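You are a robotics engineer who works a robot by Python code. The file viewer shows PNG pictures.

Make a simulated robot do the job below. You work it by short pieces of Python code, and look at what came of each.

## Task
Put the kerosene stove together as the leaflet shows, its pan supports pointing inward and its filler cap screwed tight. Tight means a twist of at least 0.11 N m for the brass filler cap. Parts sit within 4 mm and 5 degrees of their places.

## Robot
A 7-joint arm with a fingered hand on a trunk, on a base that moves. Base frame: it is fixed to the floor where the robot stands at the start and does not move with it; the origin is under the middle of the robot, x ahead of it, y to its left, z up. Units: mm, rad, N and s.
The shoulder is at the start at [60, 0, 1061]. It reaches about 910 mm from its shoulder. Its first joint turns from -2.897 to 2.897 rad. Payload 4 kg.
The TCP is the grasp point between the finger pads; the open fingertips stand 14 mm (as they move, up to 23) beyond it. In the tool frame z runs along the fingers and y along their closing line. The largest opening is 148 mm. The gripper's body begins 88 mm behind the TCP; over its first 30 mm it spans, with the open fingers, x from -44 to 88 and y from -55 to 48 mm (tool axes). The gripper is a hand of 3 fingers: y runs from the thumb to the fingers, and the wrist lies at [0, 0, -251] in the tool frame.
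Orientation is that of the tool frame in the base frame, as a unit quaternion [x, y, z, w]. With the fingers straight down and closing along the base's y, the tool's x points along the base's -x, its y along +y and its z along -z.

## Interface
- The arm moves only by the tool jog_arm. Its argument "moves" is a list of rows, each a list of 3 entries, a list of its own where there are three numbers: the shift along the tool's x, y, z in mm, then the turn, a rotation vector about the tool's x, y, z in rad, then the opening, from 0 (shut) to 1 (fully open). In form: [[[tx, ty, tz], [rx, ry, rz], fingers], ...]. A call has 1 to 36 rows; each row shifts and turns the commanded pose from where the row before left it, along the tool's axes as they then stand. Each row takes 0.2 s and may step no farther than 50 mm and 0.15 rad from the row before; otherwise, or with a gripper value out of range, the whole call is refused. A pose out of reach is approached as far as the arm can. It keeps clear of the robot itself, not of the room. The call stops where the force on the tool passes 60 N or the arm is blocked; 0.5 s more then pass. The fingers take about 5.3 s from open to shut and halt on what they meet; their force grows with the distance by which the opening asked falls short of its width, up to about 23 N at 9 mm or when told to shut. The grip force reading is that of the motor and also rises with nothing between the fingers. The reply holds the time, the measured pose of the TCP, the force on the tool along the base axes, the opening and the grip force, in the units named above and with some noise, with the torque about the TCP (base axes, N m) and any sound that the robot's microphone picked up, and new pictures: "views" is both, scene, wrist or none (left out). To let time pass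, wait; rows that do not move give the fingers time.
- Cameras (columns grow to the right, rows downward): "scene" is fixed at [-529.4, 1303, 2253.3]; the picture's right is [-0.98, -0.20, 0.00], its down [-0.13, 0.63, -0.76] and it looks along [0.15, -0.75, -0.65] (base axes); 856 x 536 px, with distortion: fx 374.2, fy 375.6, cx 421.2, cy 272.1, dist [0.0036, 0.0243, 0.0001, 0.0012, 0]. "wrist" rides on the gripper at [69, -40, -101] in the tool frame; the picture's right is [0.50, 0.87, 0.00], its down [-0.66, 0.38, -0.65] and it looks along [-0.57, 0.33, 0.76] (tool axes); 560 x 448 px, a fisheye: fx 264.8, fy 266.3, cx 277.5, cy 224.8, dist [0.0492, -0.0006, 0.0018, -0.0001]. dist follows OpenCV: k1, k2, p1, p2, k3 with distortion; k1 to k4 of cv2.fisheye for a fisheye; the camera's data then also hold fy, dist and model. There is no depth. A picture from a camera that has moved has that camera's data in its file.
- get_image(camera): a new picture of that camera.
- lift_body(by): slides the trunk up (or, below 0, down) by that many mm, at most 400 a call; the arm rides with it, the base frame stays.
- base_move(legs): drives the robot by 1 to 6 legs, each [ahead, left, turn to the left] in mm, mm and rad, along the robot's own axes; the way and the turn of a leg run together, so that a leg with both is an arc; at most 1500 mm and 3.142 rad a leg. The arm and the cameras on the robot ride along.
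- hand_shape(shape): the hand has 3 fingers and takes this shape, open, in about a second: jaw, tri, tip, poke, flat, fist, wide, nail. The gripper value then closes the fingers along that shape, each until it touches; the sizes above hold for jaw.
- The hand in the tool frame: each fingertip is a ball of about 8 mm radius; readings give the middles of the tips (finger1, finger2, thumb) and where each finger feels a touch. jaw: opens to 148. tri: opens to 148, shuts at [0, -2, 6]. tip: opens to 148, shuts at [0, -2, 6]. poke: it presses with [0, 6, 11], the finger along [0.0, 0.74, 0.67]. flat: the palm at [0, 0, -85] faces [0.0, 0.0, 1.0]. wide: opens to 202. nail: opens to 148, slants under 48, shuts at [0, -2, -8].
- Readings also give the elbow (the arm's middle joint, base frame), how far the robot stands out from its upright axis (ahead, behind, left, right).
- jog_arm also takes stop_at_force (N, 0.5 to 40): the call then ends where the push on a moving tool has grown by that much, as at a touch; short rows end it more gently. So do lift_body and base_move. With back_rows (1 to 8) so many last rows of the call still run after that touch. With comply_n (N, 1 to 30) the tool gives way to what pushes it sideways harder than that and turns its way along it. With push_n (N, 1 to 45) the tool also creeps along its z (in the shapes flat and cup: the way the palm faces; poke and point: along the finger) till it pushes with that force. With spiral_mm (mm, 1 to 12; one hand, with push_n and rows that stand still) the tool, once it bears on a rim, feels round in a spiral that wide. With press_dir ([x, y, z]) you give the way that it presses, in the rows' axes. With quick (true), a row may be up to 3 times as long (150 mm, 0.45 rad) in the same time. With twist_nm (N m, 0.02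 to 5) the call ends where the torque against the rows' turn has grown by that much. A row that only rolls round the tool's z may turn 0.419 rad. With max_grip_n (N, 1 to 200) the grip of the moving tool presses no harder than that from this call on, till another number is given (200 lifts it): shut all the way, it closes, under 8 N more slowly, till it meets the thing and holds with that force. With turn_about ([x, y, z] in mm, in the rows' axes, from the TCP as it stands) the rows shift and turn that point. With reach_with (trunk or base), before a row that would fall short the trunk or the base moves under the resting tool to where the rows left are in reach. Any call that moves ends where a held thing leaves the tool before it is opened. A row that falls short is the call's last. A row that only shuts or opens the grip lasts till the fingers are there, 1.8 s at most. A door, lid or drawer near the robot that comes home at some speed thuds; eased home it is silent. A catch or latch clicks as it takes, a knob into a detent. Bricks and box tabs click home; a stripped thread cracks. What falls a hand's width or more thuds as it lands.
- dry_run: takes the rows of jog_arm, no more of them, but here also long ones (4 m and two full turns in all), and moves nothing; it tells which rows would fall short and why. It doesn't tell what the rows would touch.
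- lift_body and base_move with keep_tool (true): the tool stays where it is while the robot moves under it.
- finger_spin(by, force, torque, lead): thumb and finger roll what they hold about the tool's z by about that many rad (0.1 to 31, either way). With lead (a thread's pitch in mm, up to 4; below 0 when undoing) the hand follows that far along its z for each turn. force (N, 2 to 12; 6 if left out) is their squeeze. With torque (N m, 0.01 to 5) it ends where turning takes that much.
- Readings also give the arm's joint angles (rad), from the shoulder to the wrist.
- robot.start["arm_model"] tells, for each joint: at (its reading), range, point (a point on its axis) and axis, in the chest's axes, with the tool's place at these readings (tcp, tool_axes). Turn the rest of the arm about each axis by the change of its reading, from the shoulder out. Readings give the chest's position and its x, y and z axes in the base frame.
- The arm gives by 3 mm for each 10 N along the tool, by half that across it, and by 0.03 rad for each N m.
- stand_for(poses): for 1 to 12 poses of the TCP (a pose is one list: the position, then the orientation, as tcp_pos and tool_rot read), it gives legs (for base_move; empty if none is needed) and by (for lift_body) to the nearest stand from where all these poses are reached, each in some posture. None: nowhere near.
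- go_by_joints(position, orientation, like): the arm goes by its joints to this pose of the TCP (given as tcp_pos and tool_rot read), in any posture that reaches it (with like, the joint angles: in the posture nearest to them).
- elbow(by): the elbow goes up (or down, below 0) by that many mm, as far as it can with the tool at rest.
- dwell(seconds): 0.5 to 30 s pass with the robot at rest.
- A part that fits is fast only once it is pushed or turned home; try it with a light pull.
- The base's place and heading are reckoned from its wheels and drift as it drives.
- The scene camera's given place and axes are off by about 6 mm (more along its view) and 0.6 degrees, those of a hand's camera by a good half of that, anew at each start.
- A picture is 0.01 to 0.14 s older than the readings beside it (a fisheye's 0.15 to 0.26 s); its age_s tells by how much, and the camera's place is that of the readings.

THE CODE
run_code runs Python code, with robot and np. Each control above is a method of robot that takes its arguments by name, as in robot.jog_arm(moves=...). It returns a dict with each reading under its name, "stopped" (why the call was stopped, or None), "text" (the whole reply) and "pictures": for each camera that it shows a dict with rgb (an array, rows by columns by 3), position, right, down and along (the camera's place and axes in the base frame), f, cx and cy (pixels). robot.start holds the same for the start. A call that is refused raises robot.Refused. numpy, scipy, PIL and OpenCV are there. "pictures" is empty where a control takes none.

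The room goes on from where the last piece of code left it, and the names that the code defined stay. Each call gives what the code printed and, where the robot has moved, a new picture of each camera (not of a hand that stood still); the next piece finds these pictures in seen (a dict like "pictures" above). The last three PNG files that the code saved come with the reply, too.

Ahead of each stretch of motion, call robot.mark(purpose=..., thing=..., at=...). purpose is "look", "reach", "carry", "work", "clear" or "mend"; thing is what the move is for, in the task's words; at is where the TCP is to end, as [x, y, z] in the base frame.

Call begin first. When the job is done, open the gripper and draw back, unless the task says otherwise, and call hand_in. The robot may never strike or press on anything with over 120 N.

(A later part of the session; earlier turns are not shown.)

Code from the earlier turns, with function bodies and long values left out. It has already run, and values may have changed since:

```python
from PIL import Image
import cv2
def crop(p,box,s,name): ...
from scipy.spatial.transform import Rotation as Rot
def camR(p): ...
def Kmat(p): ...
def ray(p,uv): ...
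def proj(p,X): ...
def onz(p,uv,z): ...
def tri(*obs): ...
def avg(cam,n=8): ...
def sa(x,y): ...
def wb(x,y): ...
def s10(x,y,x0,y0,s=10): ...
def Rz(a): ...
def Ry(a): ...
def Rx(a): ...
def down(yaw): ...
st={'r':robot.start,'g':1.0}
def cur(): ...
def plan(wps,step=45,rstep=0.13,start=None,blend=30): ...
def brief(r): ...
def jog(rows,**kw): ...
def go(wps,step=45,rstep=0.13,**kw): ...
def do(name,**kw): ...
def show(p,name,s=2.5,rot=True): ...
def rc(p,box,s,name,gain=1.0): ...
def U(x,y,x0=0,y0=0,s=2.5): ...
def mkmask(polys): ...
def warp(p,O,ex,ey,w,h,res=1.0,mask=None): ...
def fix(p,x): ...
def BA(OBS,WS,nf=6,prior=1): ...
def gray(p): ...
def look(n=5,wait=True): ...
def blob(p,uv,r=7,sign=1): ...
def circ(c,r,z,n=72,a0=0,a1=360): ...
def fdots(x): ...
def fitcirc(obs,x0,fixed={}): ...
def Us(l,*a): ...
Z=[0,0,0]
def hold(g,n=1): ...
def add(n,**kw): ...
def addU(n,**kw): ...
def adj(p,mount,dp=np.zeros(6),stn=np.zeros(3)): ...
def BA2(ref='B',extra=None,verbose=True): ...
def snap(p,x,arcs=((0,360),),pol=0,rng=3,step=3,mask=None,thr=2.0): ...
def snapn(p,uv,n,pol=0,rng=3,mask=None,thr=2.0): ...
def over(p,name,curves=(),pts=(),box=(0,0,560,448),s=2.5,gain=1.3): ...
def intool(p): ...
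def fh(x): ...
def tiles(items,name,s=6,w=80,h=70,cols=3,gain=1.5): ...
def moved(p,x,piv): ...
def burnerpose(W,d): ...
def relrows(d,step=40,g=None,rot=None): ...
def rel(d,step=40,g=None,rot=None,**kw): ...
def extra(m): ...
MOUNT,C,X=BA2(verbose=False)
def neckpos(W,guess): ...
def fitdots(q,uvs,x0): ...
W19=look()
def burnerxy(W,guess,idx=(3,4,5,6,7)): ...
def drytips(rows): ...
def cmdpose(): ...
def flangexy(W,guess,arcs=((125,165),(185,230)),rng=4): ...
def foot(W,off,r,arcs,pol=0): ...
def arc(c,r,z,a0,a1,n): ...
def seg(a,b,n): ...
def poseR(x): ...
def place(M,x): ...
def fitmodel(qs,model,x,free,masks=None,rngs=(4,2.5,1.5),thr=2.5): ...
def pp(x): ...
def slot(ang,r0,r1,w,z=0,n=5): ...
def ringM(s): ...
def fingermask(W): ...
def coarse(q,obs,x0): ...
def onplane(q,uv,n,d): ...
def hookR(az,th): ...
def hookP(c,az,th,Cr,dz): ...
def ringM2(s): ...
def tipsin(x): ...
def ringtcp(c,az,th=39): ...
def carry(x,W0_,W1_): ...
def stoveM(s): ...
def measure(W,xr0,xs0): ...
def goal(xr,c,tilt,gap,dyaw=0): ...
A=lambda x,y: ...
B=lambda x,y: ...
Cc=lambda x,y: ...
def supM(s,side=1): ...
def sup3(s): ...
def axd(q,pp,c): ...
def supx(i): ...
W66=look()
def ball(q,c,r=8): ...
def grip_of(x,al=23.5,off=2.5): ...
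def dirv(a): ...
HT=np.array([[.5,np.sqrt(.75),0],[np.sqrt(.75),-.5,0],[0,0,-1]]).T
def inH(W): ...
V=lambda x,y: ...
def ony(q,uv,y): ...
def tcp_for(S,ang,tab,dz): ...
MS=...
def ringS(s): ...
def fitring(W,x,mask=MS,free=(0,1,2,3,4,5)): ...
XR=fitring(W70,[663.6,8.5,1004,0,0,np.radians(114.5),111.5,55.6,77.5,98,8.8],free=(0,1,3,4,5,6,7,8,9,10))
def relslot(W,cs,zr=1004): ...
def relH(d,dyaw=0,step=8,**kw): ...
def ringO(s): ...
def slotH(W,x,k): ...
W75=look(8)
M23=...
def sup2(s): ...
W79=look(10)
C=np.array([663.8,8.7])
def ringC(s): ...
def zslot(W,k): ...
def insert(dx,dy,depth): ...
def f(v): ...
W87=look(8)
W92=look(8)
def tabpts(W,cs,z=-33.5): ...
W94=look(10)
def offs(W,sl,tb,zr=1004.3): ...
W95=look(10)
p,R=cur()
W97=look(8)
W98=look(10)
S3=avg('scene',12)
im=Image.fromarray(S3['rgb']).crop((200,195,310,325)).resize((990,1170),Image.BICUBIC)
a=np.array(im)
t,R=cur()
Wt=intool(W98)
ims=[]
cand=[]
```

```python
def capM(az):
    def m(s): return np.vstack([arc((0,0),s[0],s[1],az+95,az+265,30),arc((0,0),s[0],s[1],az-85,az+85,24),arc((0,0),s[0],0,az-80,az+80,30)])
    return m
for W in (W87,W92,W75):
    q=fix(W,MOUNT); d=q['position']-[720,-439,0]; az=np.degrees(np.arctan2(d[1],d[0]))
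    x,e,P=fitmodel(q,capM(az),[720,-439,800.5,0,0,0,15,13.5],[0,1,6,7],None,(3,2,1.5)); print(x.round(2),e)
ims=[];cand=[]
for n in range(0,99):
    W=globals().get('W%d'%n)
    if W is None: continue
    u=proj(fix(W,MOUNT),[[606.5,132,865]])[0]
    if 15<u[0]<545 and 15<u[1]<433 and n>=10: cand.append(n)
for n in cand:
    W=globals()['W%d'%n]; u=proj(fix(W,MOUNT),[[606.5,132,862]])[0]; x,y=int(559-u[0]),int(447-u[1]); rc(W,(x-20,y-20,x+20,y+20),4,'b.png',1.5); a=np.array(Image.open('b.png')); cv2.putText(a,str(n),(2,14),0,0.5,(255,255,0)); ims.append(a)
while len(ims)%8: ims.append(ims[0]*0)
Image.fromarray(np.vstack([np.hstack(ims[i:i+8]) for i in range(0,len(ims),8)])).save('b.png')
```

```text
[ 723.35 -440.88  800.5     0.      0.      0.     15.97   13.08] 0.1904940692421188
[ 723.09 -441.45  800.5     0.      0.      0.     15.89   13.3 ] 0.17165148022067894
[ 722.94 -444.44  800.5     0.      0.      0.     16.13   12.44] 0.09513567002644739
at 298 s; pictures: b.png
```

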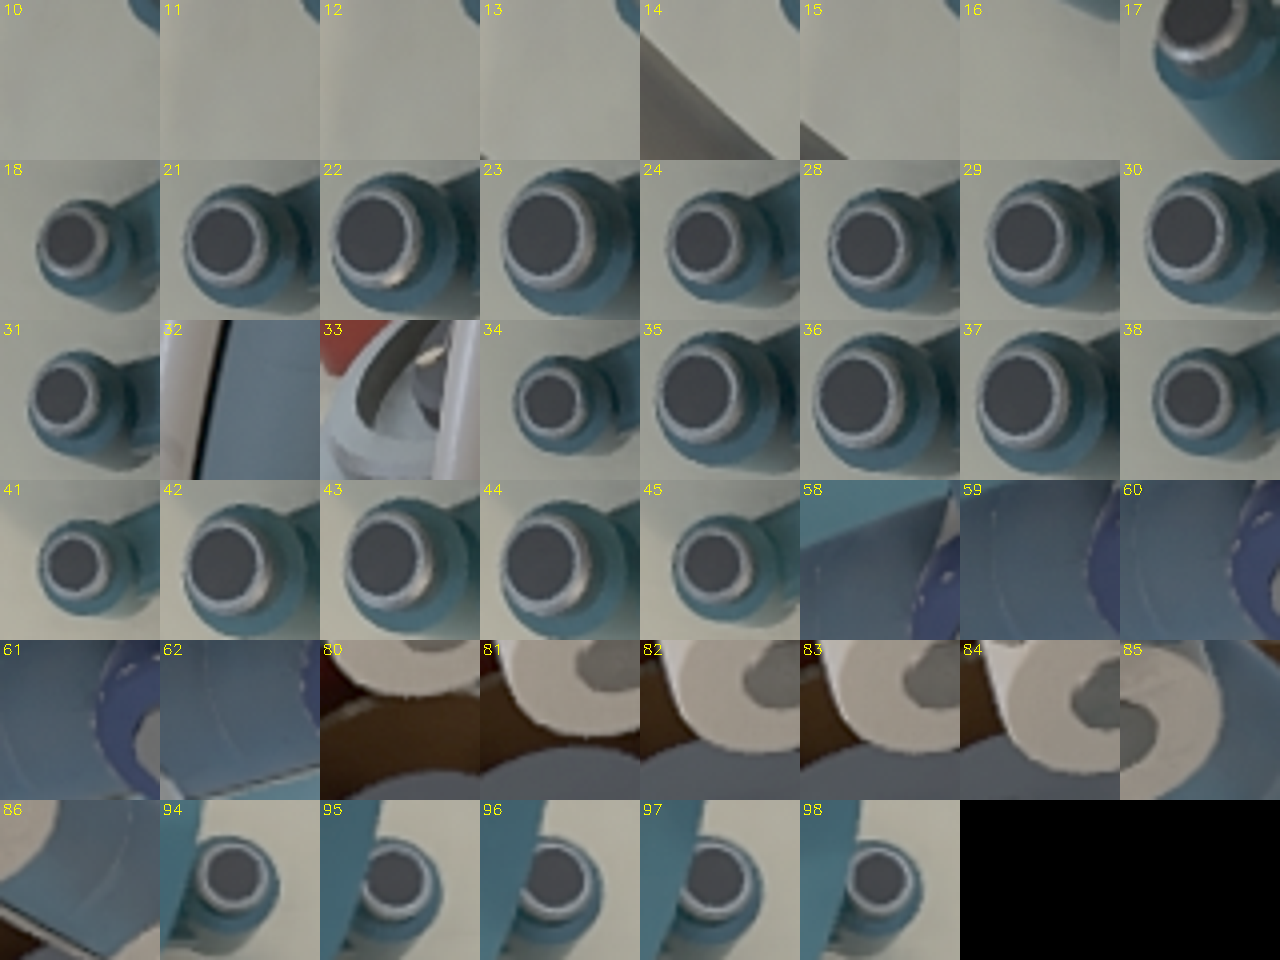

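```python
def neckM(s): return np.vstack([arc((0,0),s[0],0,0,350,36)])
for W in (W94,W98,W95):
    q=fix(W,MOUNT); xr,e,P=fitmodel(q,ringC,XR[:8],(0,1,2,3,4),MS&M23,(6,3,1.5))
    c=onz(q,blob(W,proj(q,[[606.5,130,869]])[0],11,-1),869)
    x,e2,P=fitmodel(q,neckM,[c[0],c[1],869,0,0,0,8.2],[0,1,6],None,(1.5,1.0)); d=x[:2]-xr[:2]
    print(xr[:3].round(1),x[[0,1,6]].round(1),np.hypot(*d).round(1),np.degrees(np.arctan2(d[1],d[0])).round(1))
def lean(az,al):
    """hand leaning by al deg toward azimuth az, camera on that side"""
    return Rot.from_rotvec(np.radians(al)*dirv(az+90)).as_matrix()@down(az-210)
NK=np.array([606.5,131.5,869.]); CC=np.array([663.6,6.8])
def clear(t,R,rp=48):
    P=np.vstack([circ(CC,112.3,1000,360),circ(CC,112.3,1004.3,360),np.r_[CC,1022]+107*dirv(114.5)]); L=(P-t)@R
    r=np.hypot(L[:,0],L[:,1]); h=-L[:,2]
    d1=np.hypot(np.maximum(r-rp,0),np.maximum(np.maximum(85-h,h-136),0))+np.minimum(r-rp,0)*((h>85)&(h<136))
    d2=np.hypot(r-33,np.maximum(136-h,0))
    K=np.array([[52*np.cos(a),52*np.sin(a),-45] for a in np.radians([30,150,270])]); B=K*[35/52,35/52,0]+[0,0,-88]
    d3=min(np.linalg.norm(L-(k+(b-k)*u),axis=1).min() for k,b in zip(K,B) for u in np.linspace(0,1,5))-12
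    return round(min(d1.min(),d2.min(),d3),1)
for al in (14,16,18,20,22,24):
    print(al,[[clear(np.r_[NK[:2],z],lean(115+ps,al)) for ps in (0,20,35,45,60)] for z in (889,876)])
for ps in (60,45,0,-45,-60):
    print(ps,robot.stand_for(poses=[[606.5,131.5,875]+Rot.from_matrix(lean(115+ps,20)).as_quat().tolist()])['text'])
print(robot.stand_for(poses=[[722.5,-440.5,818]+Rot.from_matrix(lean(140,16)).as_quat().tolist()])['text'])
```

```text
[ 664.3    3.4 1002.9] [610.  127.1   8. ] 135.1 113.7
[ 665.1    5.3 1003.9] [610.3 129.6   8.1] 135.9 113.8
[ 665.4    4.5 1004.2] [610.1 129.5   8.9] 136.7 113.9
14 [[np.float64(3.0), np.float64(1.7), np.float64(-0.9), np.float64(-3.3), np.float64(-8.0)], [np.float64(6.1), np.float64(4.7), np.float64(1.9), np.float64(-0.8), np.float64(-6.0)]]
16 [[np.float64(6.5), np.float64(5.1), np.float64(2.3), np.float64(-0.4), np.float64(-5.6)], [np.float64(10.1), np.float64(8.5), np.float64(5.4), np.float64(2.5), np.float64(-3.3)]]
18 [[np.float64(9.9), np.float64(8.4), np.float64(5.4), np.float64(2.5), np.float64(-3.2)], [np.float64(14.0), np.float64(12.3), np.float64(9.0), np.float64(5.8), np.float64(-0.5)]]
20 [[np.float64(13.3), np.float64(11.7), np.float64(8.6), np.float64(5.4), np.float64(-0.7)], [np.float64(17.8), np.float64(16.0), np.float64(12.5), np.float64(9.1), np.float64(2.4)]]
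22 [[np.float64(16.6), np.float64(15.0), np.float64(11.6), np.float64(8.4), np.float64(1.9)], [np.float64(21.5), np.float64(19.7), np.float64(16.0), np.float64(12.4), np.float64(5.3)]]
24 [[np.float64(19.9), np.float64(18.2), np.float64(14.7), np.float64(11.3), np.float64(4.5)], [np.float64(25.1), np.float64(23.3), np.float64(19.5), np.float64(15.7), np.float64(8.3)]]
60 legs: []
by: 0.0
45 legs: []
by: 0.0
0 legs: []
by: 0.0
-45 legs: []
by: 0.0
-60 legs: []
by: 0.0
legs: [[0.0, -75.0, 0.0]]
by: 0.0
at 298 s; pictures: scene, wrist
```

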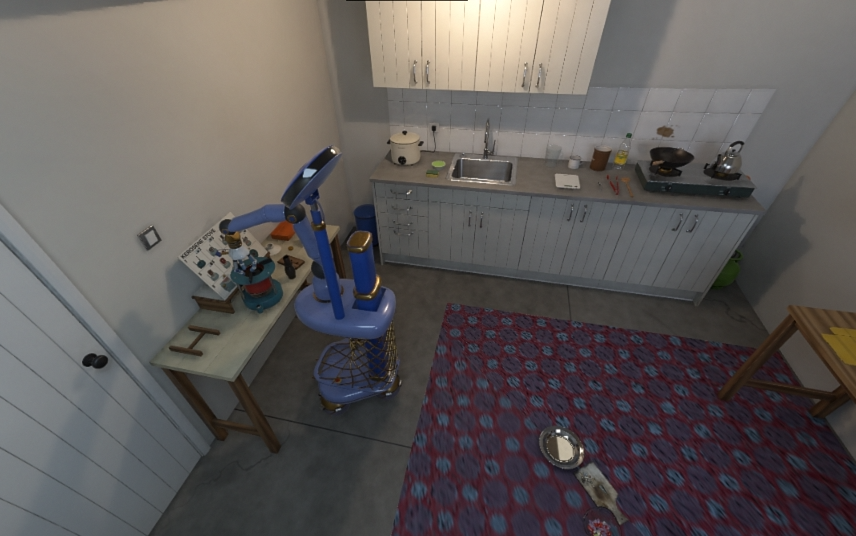

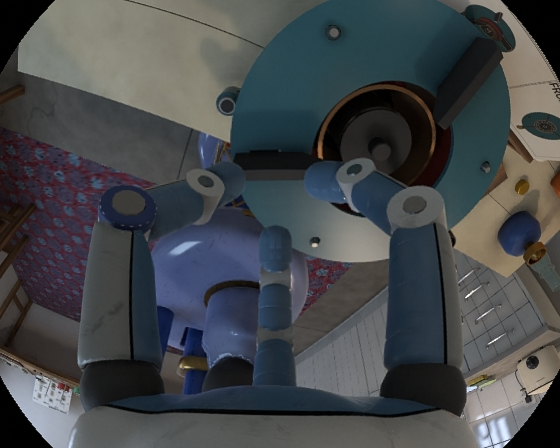

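```python
CP=np.array([722.3,-440.3,800.7]); AL=15
def tilt(az,al): return Rot.from_rotvec(np.radians(al)*dirv(az+90)).as_matrix()
for az in (140,120,160):
    Rp=lean(az,AL); gp=CP+[0,0,10.7]-5.8*Rp[:,2]
    rows=plan([((660,-110,1085),down(-150)),((692,-310,1015),tilt(az,7)@down(az-210-35)),((714,-420,910),Rp,0.28),(gp+[0,0,35],Rp)],step=34)
    rows2=rows+plan([(gp,Rp,0.28)],start=(gp+[0,0,35],Rp),step=18)
    print(az,gp,len(rows),robot.dry_run(moves=rows2)['text'])
```

```text
140 [ 721.15  -439.335  817.002] 19 every row is in reach
fingertips at the last pose, as now bent (base frame): [[726.0, -416.0, 806.0], [741.0, -456.0, 815.0], [699.0, -449.0, 805.0]]
120 [ 721.549 -439.     817.002] 19 every row is in reach
fingertips at the last pose, as now bent (base frame): [[734.0, -419.0, 806.0], [734.0, -461.0, 815.0], [697.0, -440.0, 805.0]]
160 [ 720.889 -439.787  817.002] 22 every row is in reach
fingertips at the last pose, as now bent (base frame): [[718.0, -416.0, 806.0], [746.0, -448.0, 815.0], [704.0, -456.0, 805.0]]
at 298 s; pictures: scene, wrist
```

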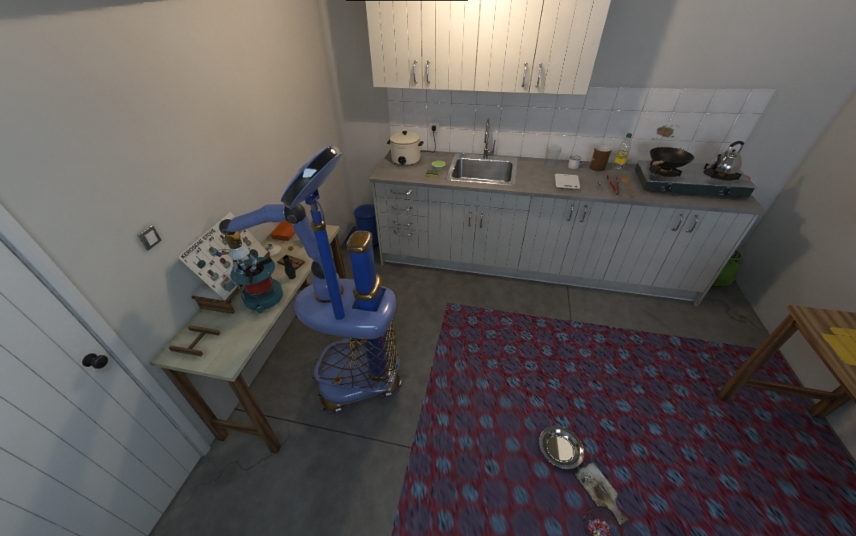

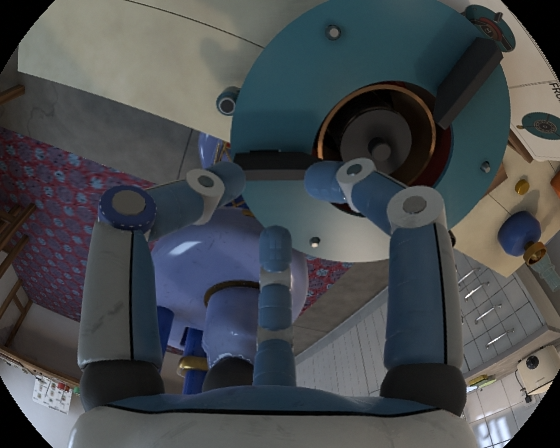

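```python
az=132; Rp=lean(az,AL); gp=CP+[0,0,10.7]-5.8*Rp[:,2]
robot.mark(purpose='reach',thing='brass filler cap',at=gp.round(1).tolist())
go([((660,-110,1085),down(-150)),((692,-310,1015),tilt(az,7)@down(az-210-33)),((714,-420,910),Rp,0.28),(gp+[0,0,50],Rp),(gp+[0,0,26],Rp)],step=32)
W99=look(10); brief(st['r']); q99=fix(W99,MOUNT)
x99,e,P=fitmodel(q99,capM(az),[*CP,0,0,0,15.5,13.1],[0,1,6,7],M23,(5,2,1.5)); print(x99.round(2),e,inH(W99)['position'])
over(q99,'a.png',[place(capM(az)(x99[6:]),x99)[0]])
```

```text
t 303.0 pos [720.6, -438.6, 839.1] yaw/ry/rx [-78.94  -9.78 -11.33] F [0.7, 0.1, 0.0] T [0.01, -0.02, -0.02] gap 41.8 grip 0.0 stop None
   q [0.473, 0.904, -0.452, 1.377, 0.503, 0.705, -1.278] tips [[24.6, 14.5, 5.8], [-25.7, 15.8, 6.0], [-0.1, -29.5, 6.6]] {"joints allow a turn about the tool's z of": [4.538, -2.618]}
t 303.5 pos [720.6, -438.6, 839.1] yaw/ry/rx [-78.94  -9.78 -11.33] F [-0.4, -0.1, 0.4] T [-0.03, 0.02, 0.0] gap 41.8 grip 0.1 stop None
   q [0.473, 0.904, -0.452, 1.377, 0.503, 0.705, -1.278] tips [[24.6, 14.5, 5.8], [-25.7, 15.8, 6.0], [-0.1, -29.5, 6.6]] {'mean force': [-0.48, -0.19, 0.06]}
[ 723.9  -441.3   800.7     0.      0.      0.     15.46   13.81] 0.12134694694704236 [  3.102  76.171 100.135]
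at 304 s; pictures: scene, wrist, a.png
```

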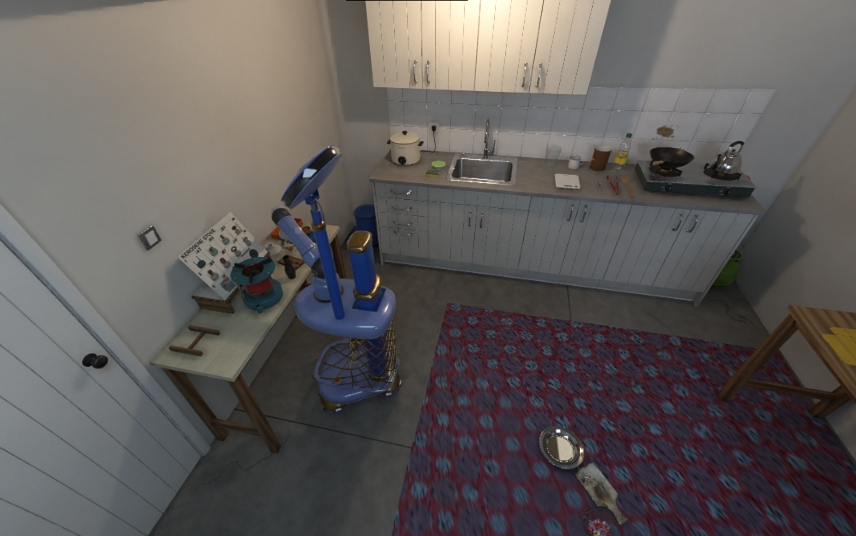

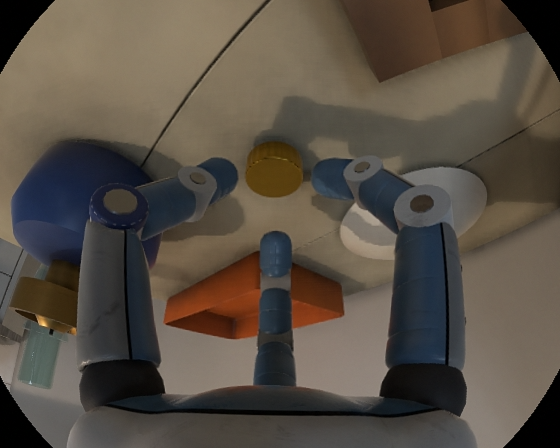

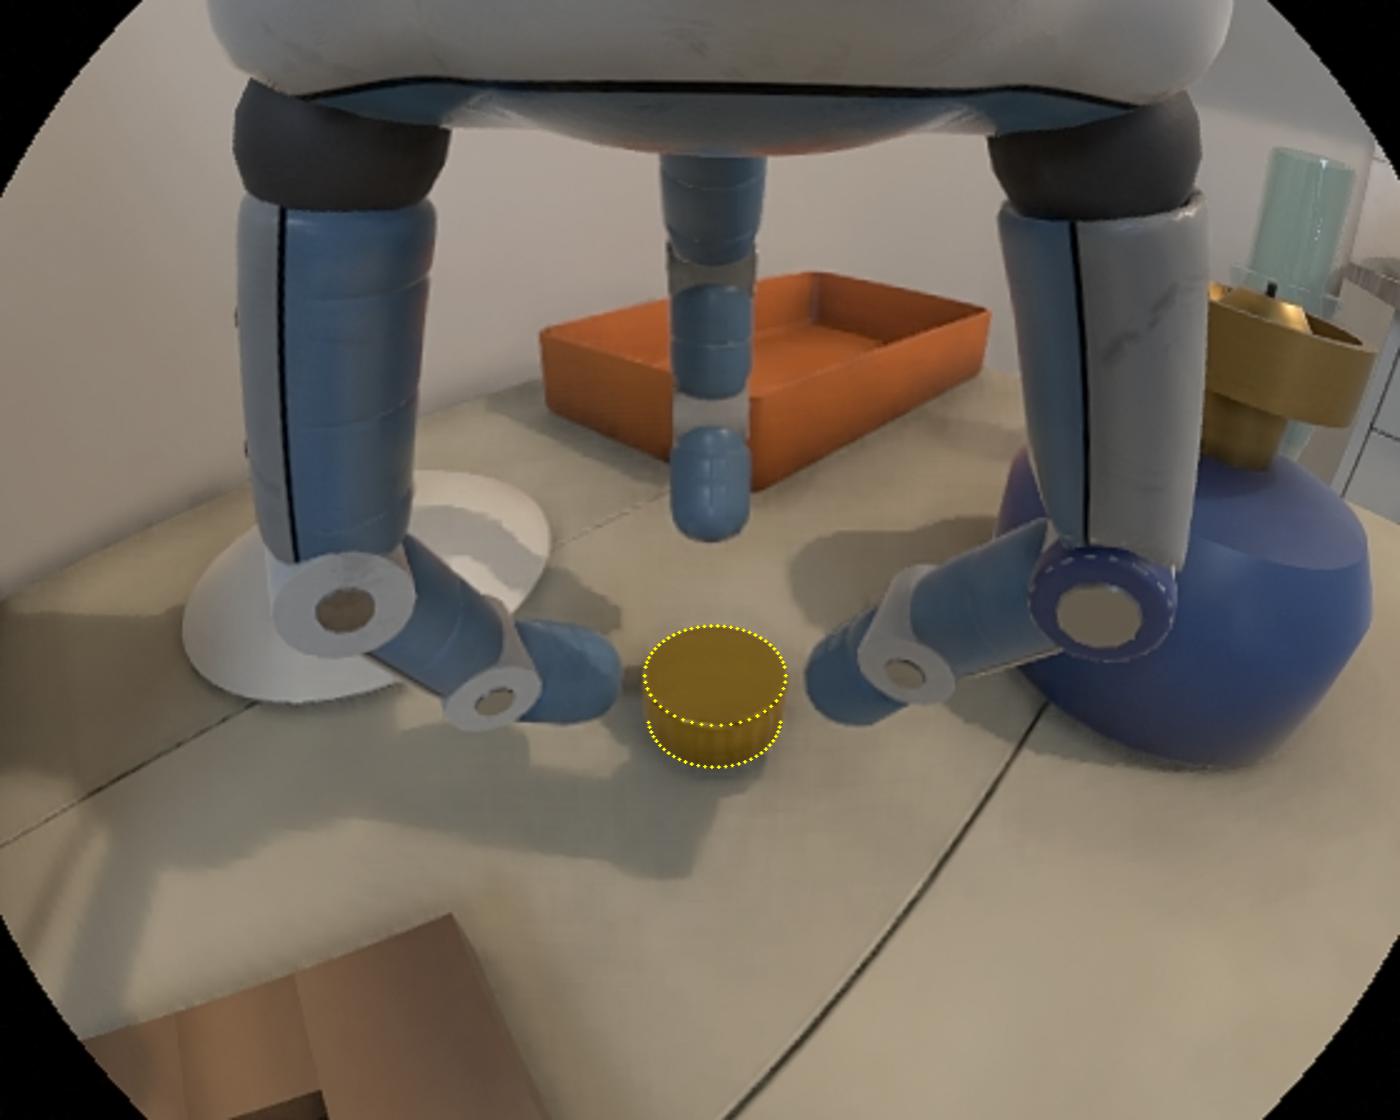

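```python
Ws=[globals()['W%d'%n] for n in range(65,100) if 'W%d'%n in globals()]
Rc=Rot.from_matrix(np.array([camR(intool(w)) for w in Ws])).mean().as_matrix(); pc=np.mean([inH(w)['position'] for w in Ws],0); print(pc,np.std([inH(w)['position'] for w in Ws],0))
PC=HT@(pc+[-1.5,-1.1,0.8])
def camq(W):
    q=fix(W,MOUNT); t,R=W['tcp']; q['position']=t+R@PC; q['right'],q['down'],q['along']=(R@Rc).T; return q
q=camq(W99); t,R=W99['tcp']
x,e,P=fitmodel(q,capM(az),x99,[0,1,6,7],M23,(5,2,1.5)); print(x.round(2),e); xc=x
rho=41.8/2+8; tips=np.array([[rho*np.cos(a),rho*np.sin(a),5.9] for a in np.radians([30,150,270])])
over(q,'a.png',[ball(q,t+R@k,8.5) for k in tips]+[place(capM(az)(x[6:]),x)[0]],[],(190,170,380,320),6,1.5)
print([(t+R@k-x[:3]).round(1) for k in tips])
```

```text
[ 2.994 76.226 99.227] [0.963 1.077 0.876]
[ 724.08 -443.61  800.7     0.      0.      0.     15.76   13.35] 0.11164068694311682
[array([ 6.8, 31. , 28.9]), array([ 16.2, -16.9,  40.1]), array([-30.4,  -2.5,  29.1])]
at 304 s; pictures: a.png
```

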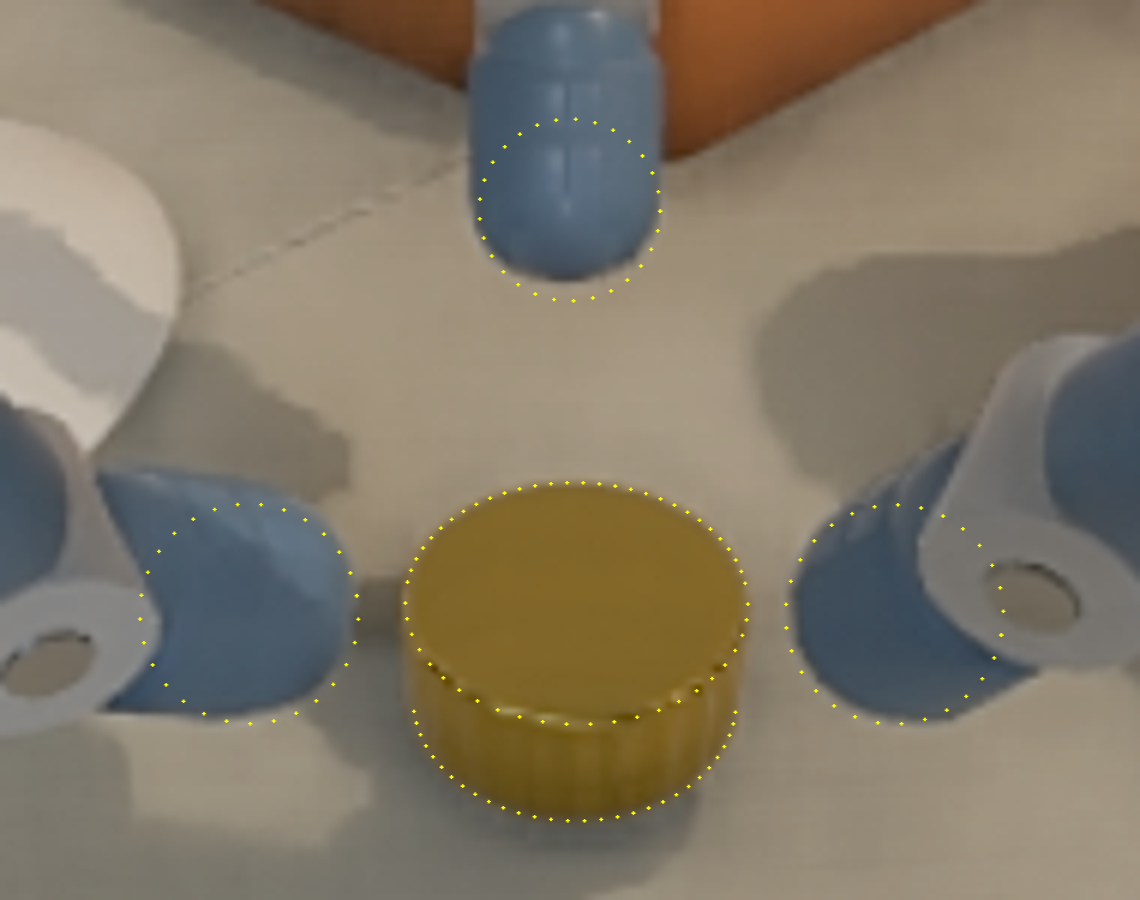

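```python
PC=HT@(pc+[-1.5,-0.5,0.3])
q=camq(W99); xc,e,P=fitmodel(q,capM(az),x99,[0,1,6,7],M23,(5,2,1.5)); print(xc.round(2))
t,R=cur(); d=xc[:3]-(t+5.8*R[:,2]); d[2]=0; print(d)
rows=plan([(t+d+[0,0,-7],None)],step=8)+plan([(t+d+[0,0,-26],None)],step=2.8,start=(t+d+[0,0,-7],R))
jog(rows,stop_at_force=4.5)
W100=look(10); brief(st['r']); q=camq(W100); t,R=cur()
x,e,P=fitmodel(q,capM(az),xc,[0,1,2],M23,(5,2,1.5)); print(x.round(2),e,'centroid-cap',(t+5.8*R[:,2]-x[:3]).round(1))
x,e,P=fitmodel(q,capM(az),xc,[0,1],M23,(5,2,1.5)); print(x.round(2),e,'centroid-cap',(t+5.8*R[:,2]-x[:3]).round(1)); print(tipsin(x))
over(q,'a.png',[place(capM(az)(x[6:]),x)[0]],[],(190,170,380,320),6,1.5)
```

```text
[ 723.39 -442.85  800.7     0.      0.      0.     15.66   13.3 ]
[ 1.803 -3.123  0.   ]
t 305.9 pos [722.0, -443.6, 819.6] yaw/ry/rx [-78.94  -9.78 -11.33] F [0.9, -0.1, 2.3] T [0.02, 0.01, -0.01] gap 40.5 grip 0.1 stop stopped in row 8: the force on the tool changed by as much as was asked; the commanded pose now lies on the row's line, as far along as the tool got
   q [0.492, 0.948, -0.431, 1.356, 0.51, 0.677, -1.285] tips [[24.6, 14.5, 5.8], [-25.7, 15.8, 6.0], [1.1, -28.3, 5.9]] {'touch': [[25.7, 9.9, 14.8], None, [5.1, -31.4, 14.7]], "joints allow a turn about the tool's z of": [4.538, -2.618], 'stopped in row 8': "the force on the tool changed by as much as was asked; the commanded pose now lies on the row's line, as far along as the tool got"}
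t 306.5 pos [721.9, -443.5, 819.6] yaw/ry/rx [-78.93  -9.62 -11.34] F [-1.1, 0.0, 2.3] T [-0.03, 0.09, 0.01] gap 41.0 grip 0.1 stop None
   q [0.49, 0.948, -0.433, 1.358, 0.51, 0.677, -1.285] tips [[25.1, 13.7, 5.6], [-25.7, 15.8, 6.0], [1.1, -28.3, 5.9]] {'mean force': [-0.07, 0.24, 2.05], 'touch': [None, None, [5.2, -31.2, 14.8]]}
[ 723.83 -443.52  801.59    0.      0.      0.     15.66   13.3 ] 0.18252797463690806 centroid-cap [-1.  -1.1 12.4]
[ 724.4  -444.23  800.7     0.      0.      0.     15.66   13.3 ] 0.3119322180091506 centroid-cap [-1.5 -0.4 13.3]
[[  6.9  26.7   9.5]
 [ 18.7 -21.5  20.8]
 [-29.1  -5.6   9.5]]
at 306 s; pictures: scene, wrist, a.png
```

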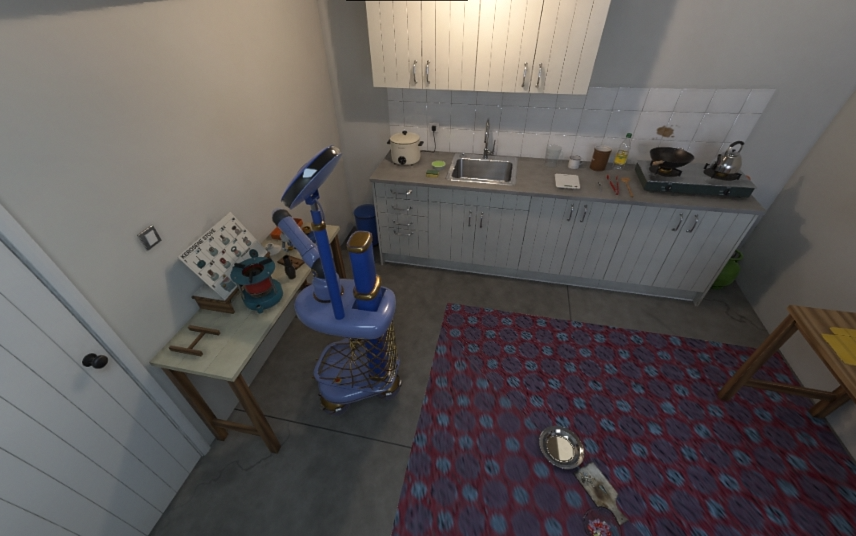

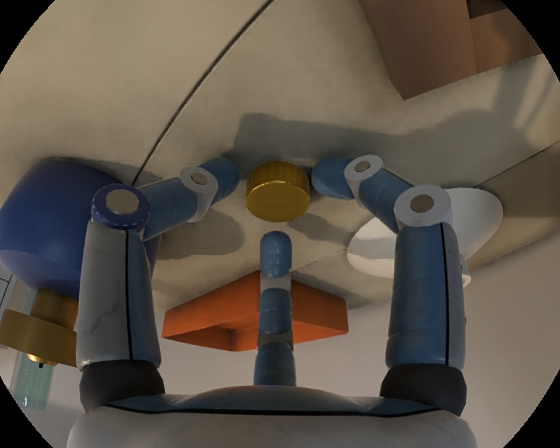

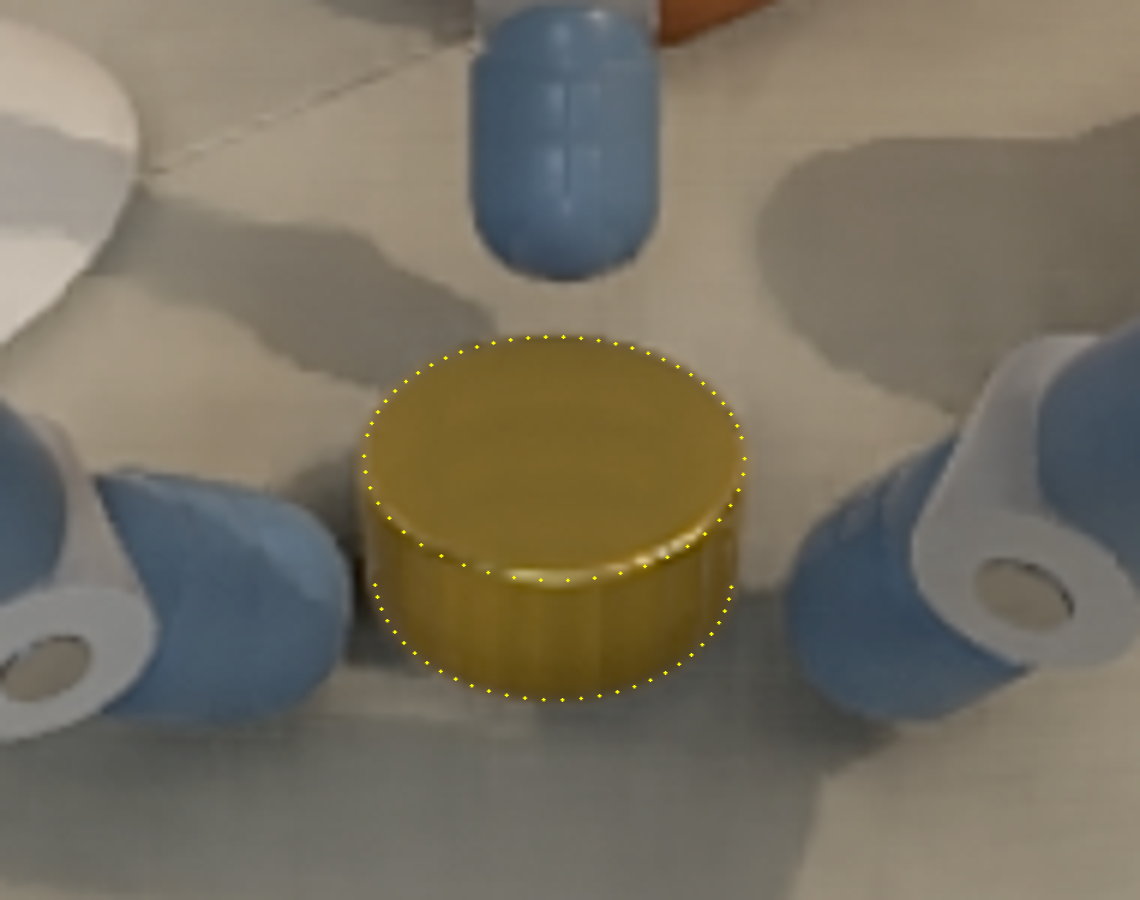

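```python
t,R=cur()
jog([[(R.T@[1.1,0.9,-1.3]).tolist(),Z,0.235]]+hold(0.0,3),max_grip_n=10)
W101=look(10); brief(st['r']); q=camq(W101); t,R=cur()
rc(W101,(190,170,380,320),6,'a.png',1.5)
```

```text
t 307.8 pos [724.9, -442.3, 819.8] yaw/ry/rx [-78.96  -9.86 -11.4 ] F [0.5, -0.8, 5.3] T [-0.02, -0.06, 0.0] gap 31.5 grip 9.7 stop None
   q [0.489, 0.948, -0.431, 1.356, 0.51, 0.675, -1.281] tips [[17.2, 11.6, 4.6], [-15.7, 9.0, 3.0], [0.1, -21.0, 5.3]] {'mean force': [-0.57, 0.92, 4.19], 'touch': [[12.1, 8.6, 5.1], [-14.6, 8.2, 10.5], [0.2, -15.9, 6.5]], "joints allow a turn about the tool's z of": [4.538, -2.618]}
t 308.3 pos [724.8, -442.3, 819.8] yaw/ry/rx [-78.88 -10.04 -11.39] F [-0.3, 0.8, 5.4] T [-0.05, -0.06, -0.03] gap 31.6 grip 10.3 stop None
   q [0.489, 0.948, -0.431, 1.356, 0.511, 0.674, -1.281] tips [[17.2, 11.6, 4.6], [-15.7, 9.0, 3.0], [0.1, -21.0, 5.3]] {'mean force': [-0.45, 0.08, 5.56], 'touch': [[13.4, 8.2, 5.1], [-13.8, 8.1, 10.6], [-0.1, -16.2, 6.1]]}
at 308 s; pictures: scene, wrist, a.png
```

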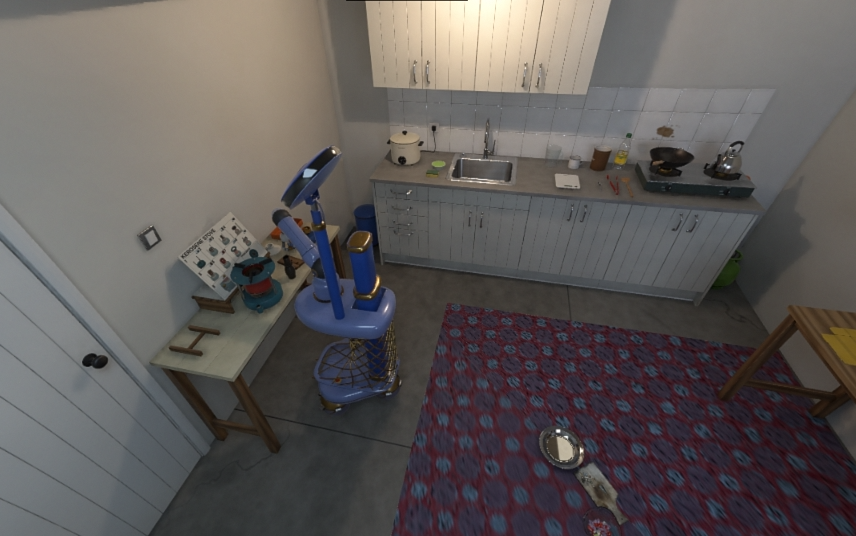

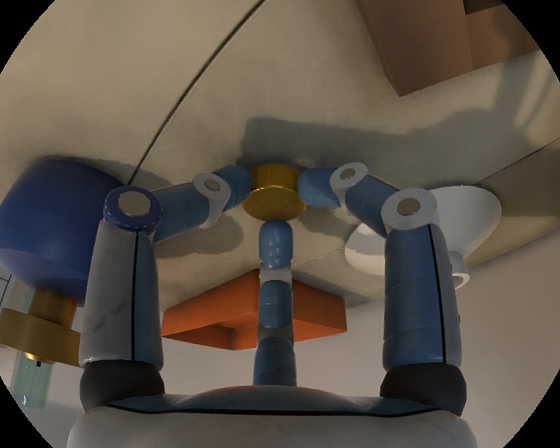

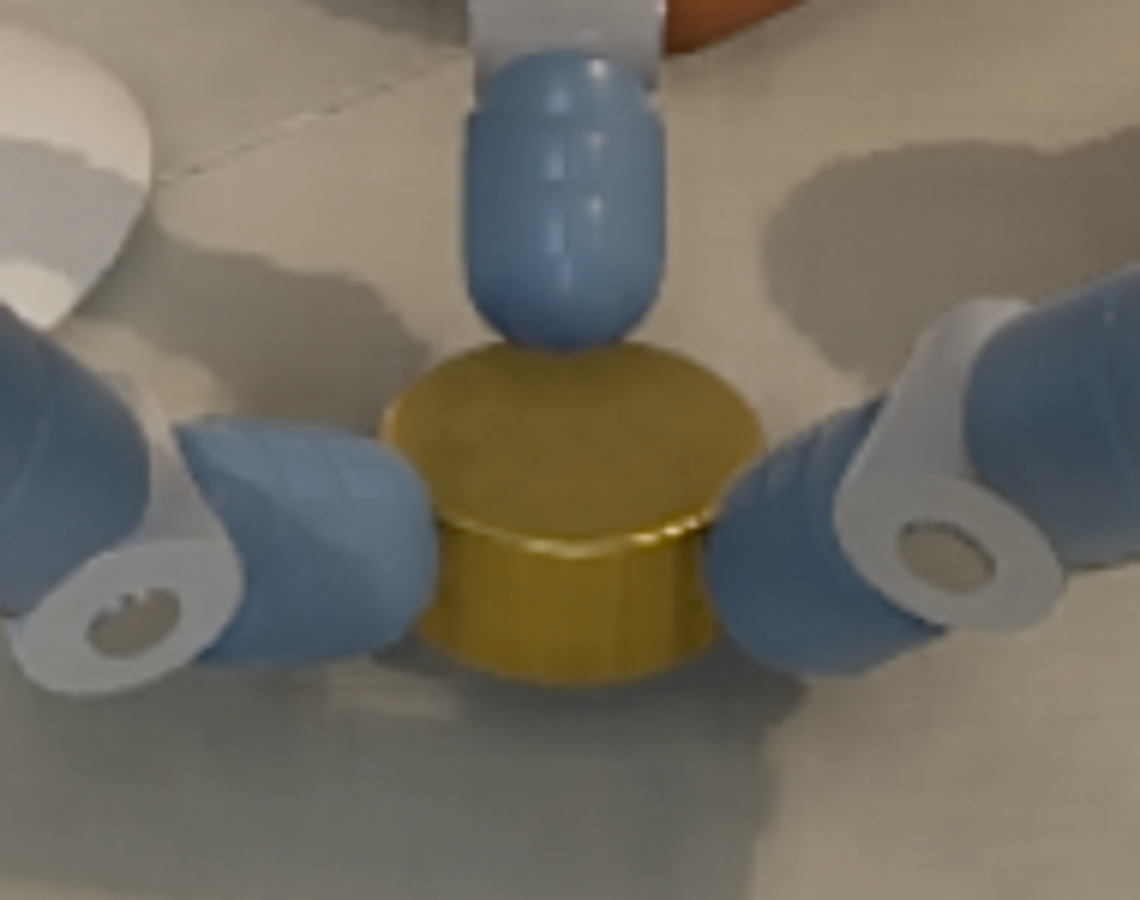

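```python
MC=mkmask([[(200,0),(235,200),(290,630),(380,660),(475,680),(500,712),(620,708),(662,670),(662,625),(630,595),(545,590),(440,520),(455,150)],[(200,0),(1240,0),(1240,170),(200,170)],
 [(990,150),(1010,510),(900,540),(860,550),(838,585),(790,612),(763,645),(768,685),(810,712),(920,695),(950,668),(1030,655),(1130,660),(1175,570),(1215,200)],[(655,150),(765,150),(758,545),(738,576),(685,576),(663,545)]])
def cappose(W,x0,azc,mask=MC,free=(0,1,2,3,4),rngs=(4,2.5,1.5)):
    q=camq(W); x,e,P=fitmodel(q,capM(azc),x0,free,mask,rngs); t,R=W['tcp']; n=HT.T@R.T@poseR(x)[:,2]; o=HT.T@R.T@(x[:3]-t)
    print('cap',x[:3].round(1),'tilt',np.degrees(x[3:5]).round(1),'e',round(e,2),'| in hand',o.round(1),'lean',np.degrees(np.arcsin(-n[1])).round(1),'side',np.degrees(np.arcsin(n[0])).round(1)); return x
xc0=np.r_[724,-443.3,801.4,0,0,0,15.66,13.3]
cappose(W100,xc0,az,M23); x=cappose(W101,xc0,az)
t,R=cur(); robot.mark(purpose='mend',thing='brass filler cap',at=[723.5,-443,818.5])
jog(hold(0.27,1))
t,R=cur(); R1=lean(az,10); piv=HT@[0,14,-5.9]; t1=t+R@piv-R1@piv+[0,0,-0.6]
go([(t1,R1)],rstep=0.03,stop_at_force=7)
W102=look(10); brief(st['r']); x=cappose(W102,xc0,az,M23,(0,1,2)); t,R=cur(); print('centroid-cap',(t+5.8*R[:,2]-x[:3]).round(1)); print(tipsin(x))
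over(camq(W102),'a.png',[place(capM(az)(x[6:]),x)[0]],[],(190,170,380,320),6,1.5)
```

```text
cap [ 724.  -443.9  801.3] tilt [-1.3  0.4] e 0.13 | in hand [  1.4   3.  -18.2] lean 14.1 side 0.8
cap [ 725.9 -443.7  802.1] tilt [3.1 2.4] e 0.12 | in hand [ -0.1   2.9 -17.6] lean 19.0 side -0.3
t 310.0 pos [724.9, -442.3, 819.5] yaw/ry/rx [-78.88 -10.04 -11.39] F [-0.1, 0.0, -0.5] T [0.0, 0.02, 0.01] gap 40.4 grip 0.0 stop None
   q [0.489, 0.946, -0.431, 1.358, 0.51, 0.672, -1.283] tips [[23.2, 13.4, 5.1], [-22.7, 13.0, 4.6], [-0.1, -27.2, 5.6]] {'mean force': [-0.13, 0.06, 0.96], "joints allow a turn about the tool's z of": [4.538, -2.618]}
t 311.1 pos [724.5, -441.7, 817.0] yaw/ry/rx [-78.5   -6.19  -7.13] F [-0.1, 0.7, 4.9] T [0.0, 0.06, 0.0] gap 39.9 grip 0.0 stop None
   q [0.51, 1.014, -0.445, 1.213, 0.48, 0.846, -1.234] tips [[23.3, 14.1, 5.7], [-23.9, 13.8, 5.1], [-0.1, -27.2, 5.6]] {'touch': [[25.4, 9.2, 15.0], None, [4.9, -28.6, 14.8]], "joints allow a turn about the tool's z of": [4.538, -2.443]}
t 311.6 pos [724.6, -441.6, 817.1] yaw/ry/rx [-78.5   -6.19  -7.13] F [1.1, 0.5, 5.8] T [0.04, 0.08, 0.02] gap 39.4 grip 0.0 stop None
   q [0.51, 1.012, -0.445, 1.213, 0.48, 0.846, -1.234] tips [[23.3, 14.1, 5.7], [-23.9, 13.8, 5.1], [-0.1, -27.2, 5.6]] {'mean force': [0.35, 0.37, 5.3], 'touch': [[25.3, 9.1, 16.0], None, [5.1, -28.8, 14.9]]}
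cap [ 725.  -442.7  800.5] tilt [0. 0.] e 0.14 | in hand [ -0.5   1.6 -16.6] lean 9.4 side -0.1
centroid-cap [ 0.3  0.4 10.9]
[[  9.4  26.    8.8]
 [ 18.4 -19.7  16.1]
 [-26.2  -5.4   8.9]]
at 312 s; pictures: scene, wrist, a.png
```

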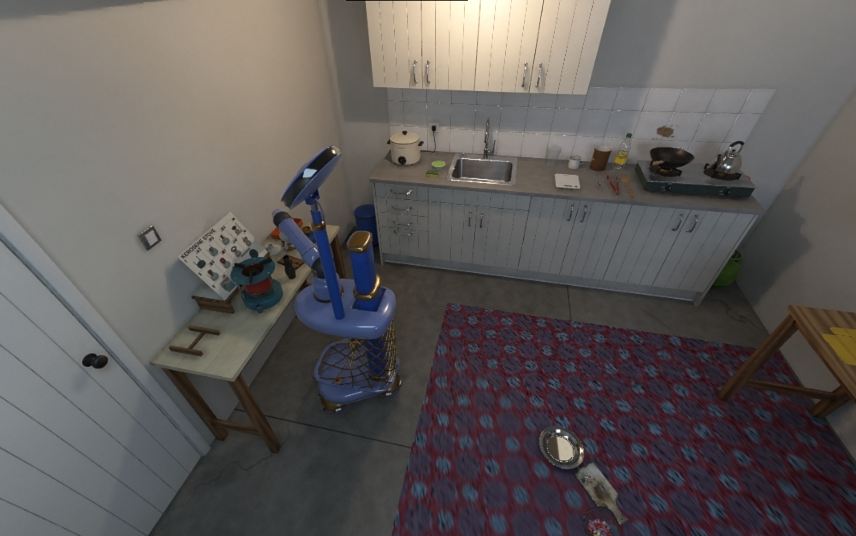

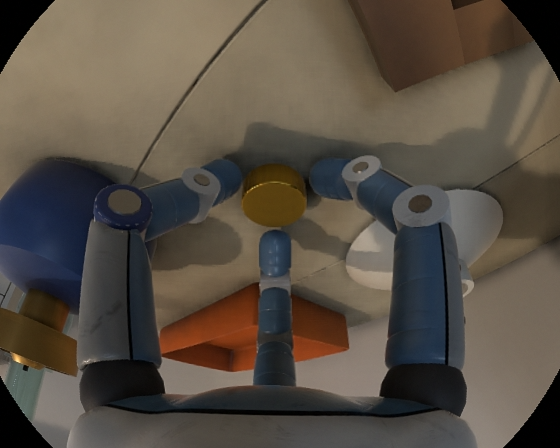

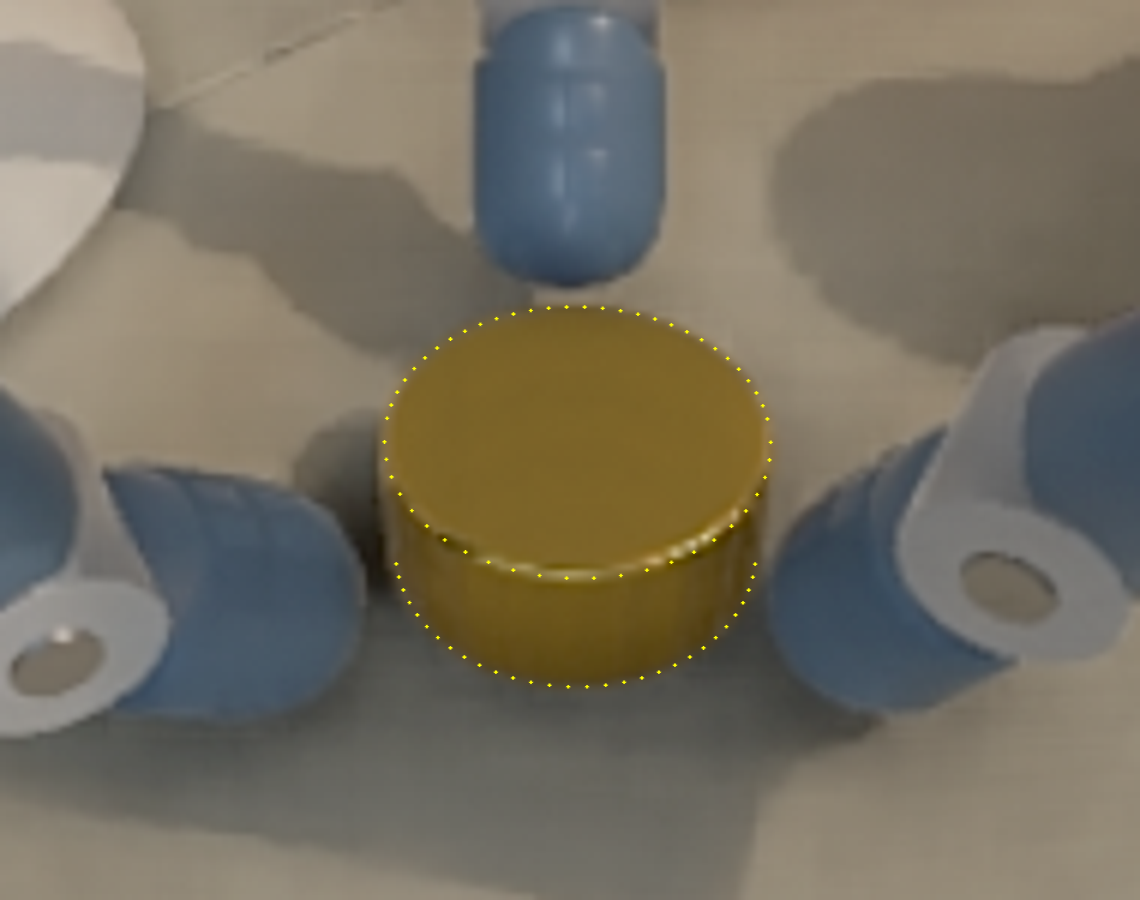

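```python
jog(hold(0.0,3),max_grip_n=8)
W103=look(10); brief(st['r']); x=cappose(W103,x,az); print(tipsin(x))
over(camq(W103),'a.png',[place(capM(az)(x[6:]),x)[0]],[],(190,170,380,320),6,1.5)
```

```text
t 313.2 pos [724.0, -441.8, 816.5] yaw/ry/rx [-78.5   -6.19  -7.13] F [-1.2, 0.2, 4.8] T [-0.04, 0.1, 0.01] gap 28.4 grip 8.2 stop None
   q [0.51, 1.012, -0.445, 1.215, 0.48, 0.845, -1.234] tips [[17.8, 11.3, 6.4], [-19.0, 10.7, 5.1], [-0.3, -20.4, 5.8]] {'mean force': [-0.83, 0.21, 4.9], 'touch': [[13.4, 8.8, 5.4], [-15.6, 8.2, 6.1], [2.0, -17.6, 9.1]], "joints allow a turn about the tool's z of": [4.538, -2.443]}
t 313.8 pos [724.0, -441.8, 816.5] yaw/ry/rx [-78.5   -6.19  -7.13] F [-1.6, 0.8, 4.6] T [0.03, 0.07, 0.01] gap 28.4 grip 8.2 stop None
   q [0.51, 1.012, -0.445, 1.215, 0.48, 0.845, -1.234] tips [[17.8, 11.3, 6.4], [-19.0, 10.7, 5.1], [-0.3, -20.4, 5.8]] {'mean force': [-1.1, 0.11, 4.08], 'touch': [[13.3, 7.5, 6.7], [-15.4, 7.3, 5.8], [1.4, -17.7, 8.3]]}
cap [ 724.8 -442.2  800.8] tilt [ 0.9 -0.7] e 0.11 | in hand [  0.3   1.7 -15.6] lean 9.6 side -1.3
[[  7.5  19.4   7.4]
 [ 14.1 -16.1  14.3]
 [-19.9  -4.7   8.7]]
at 314 s; pictures: scene, wrist, a.png
```

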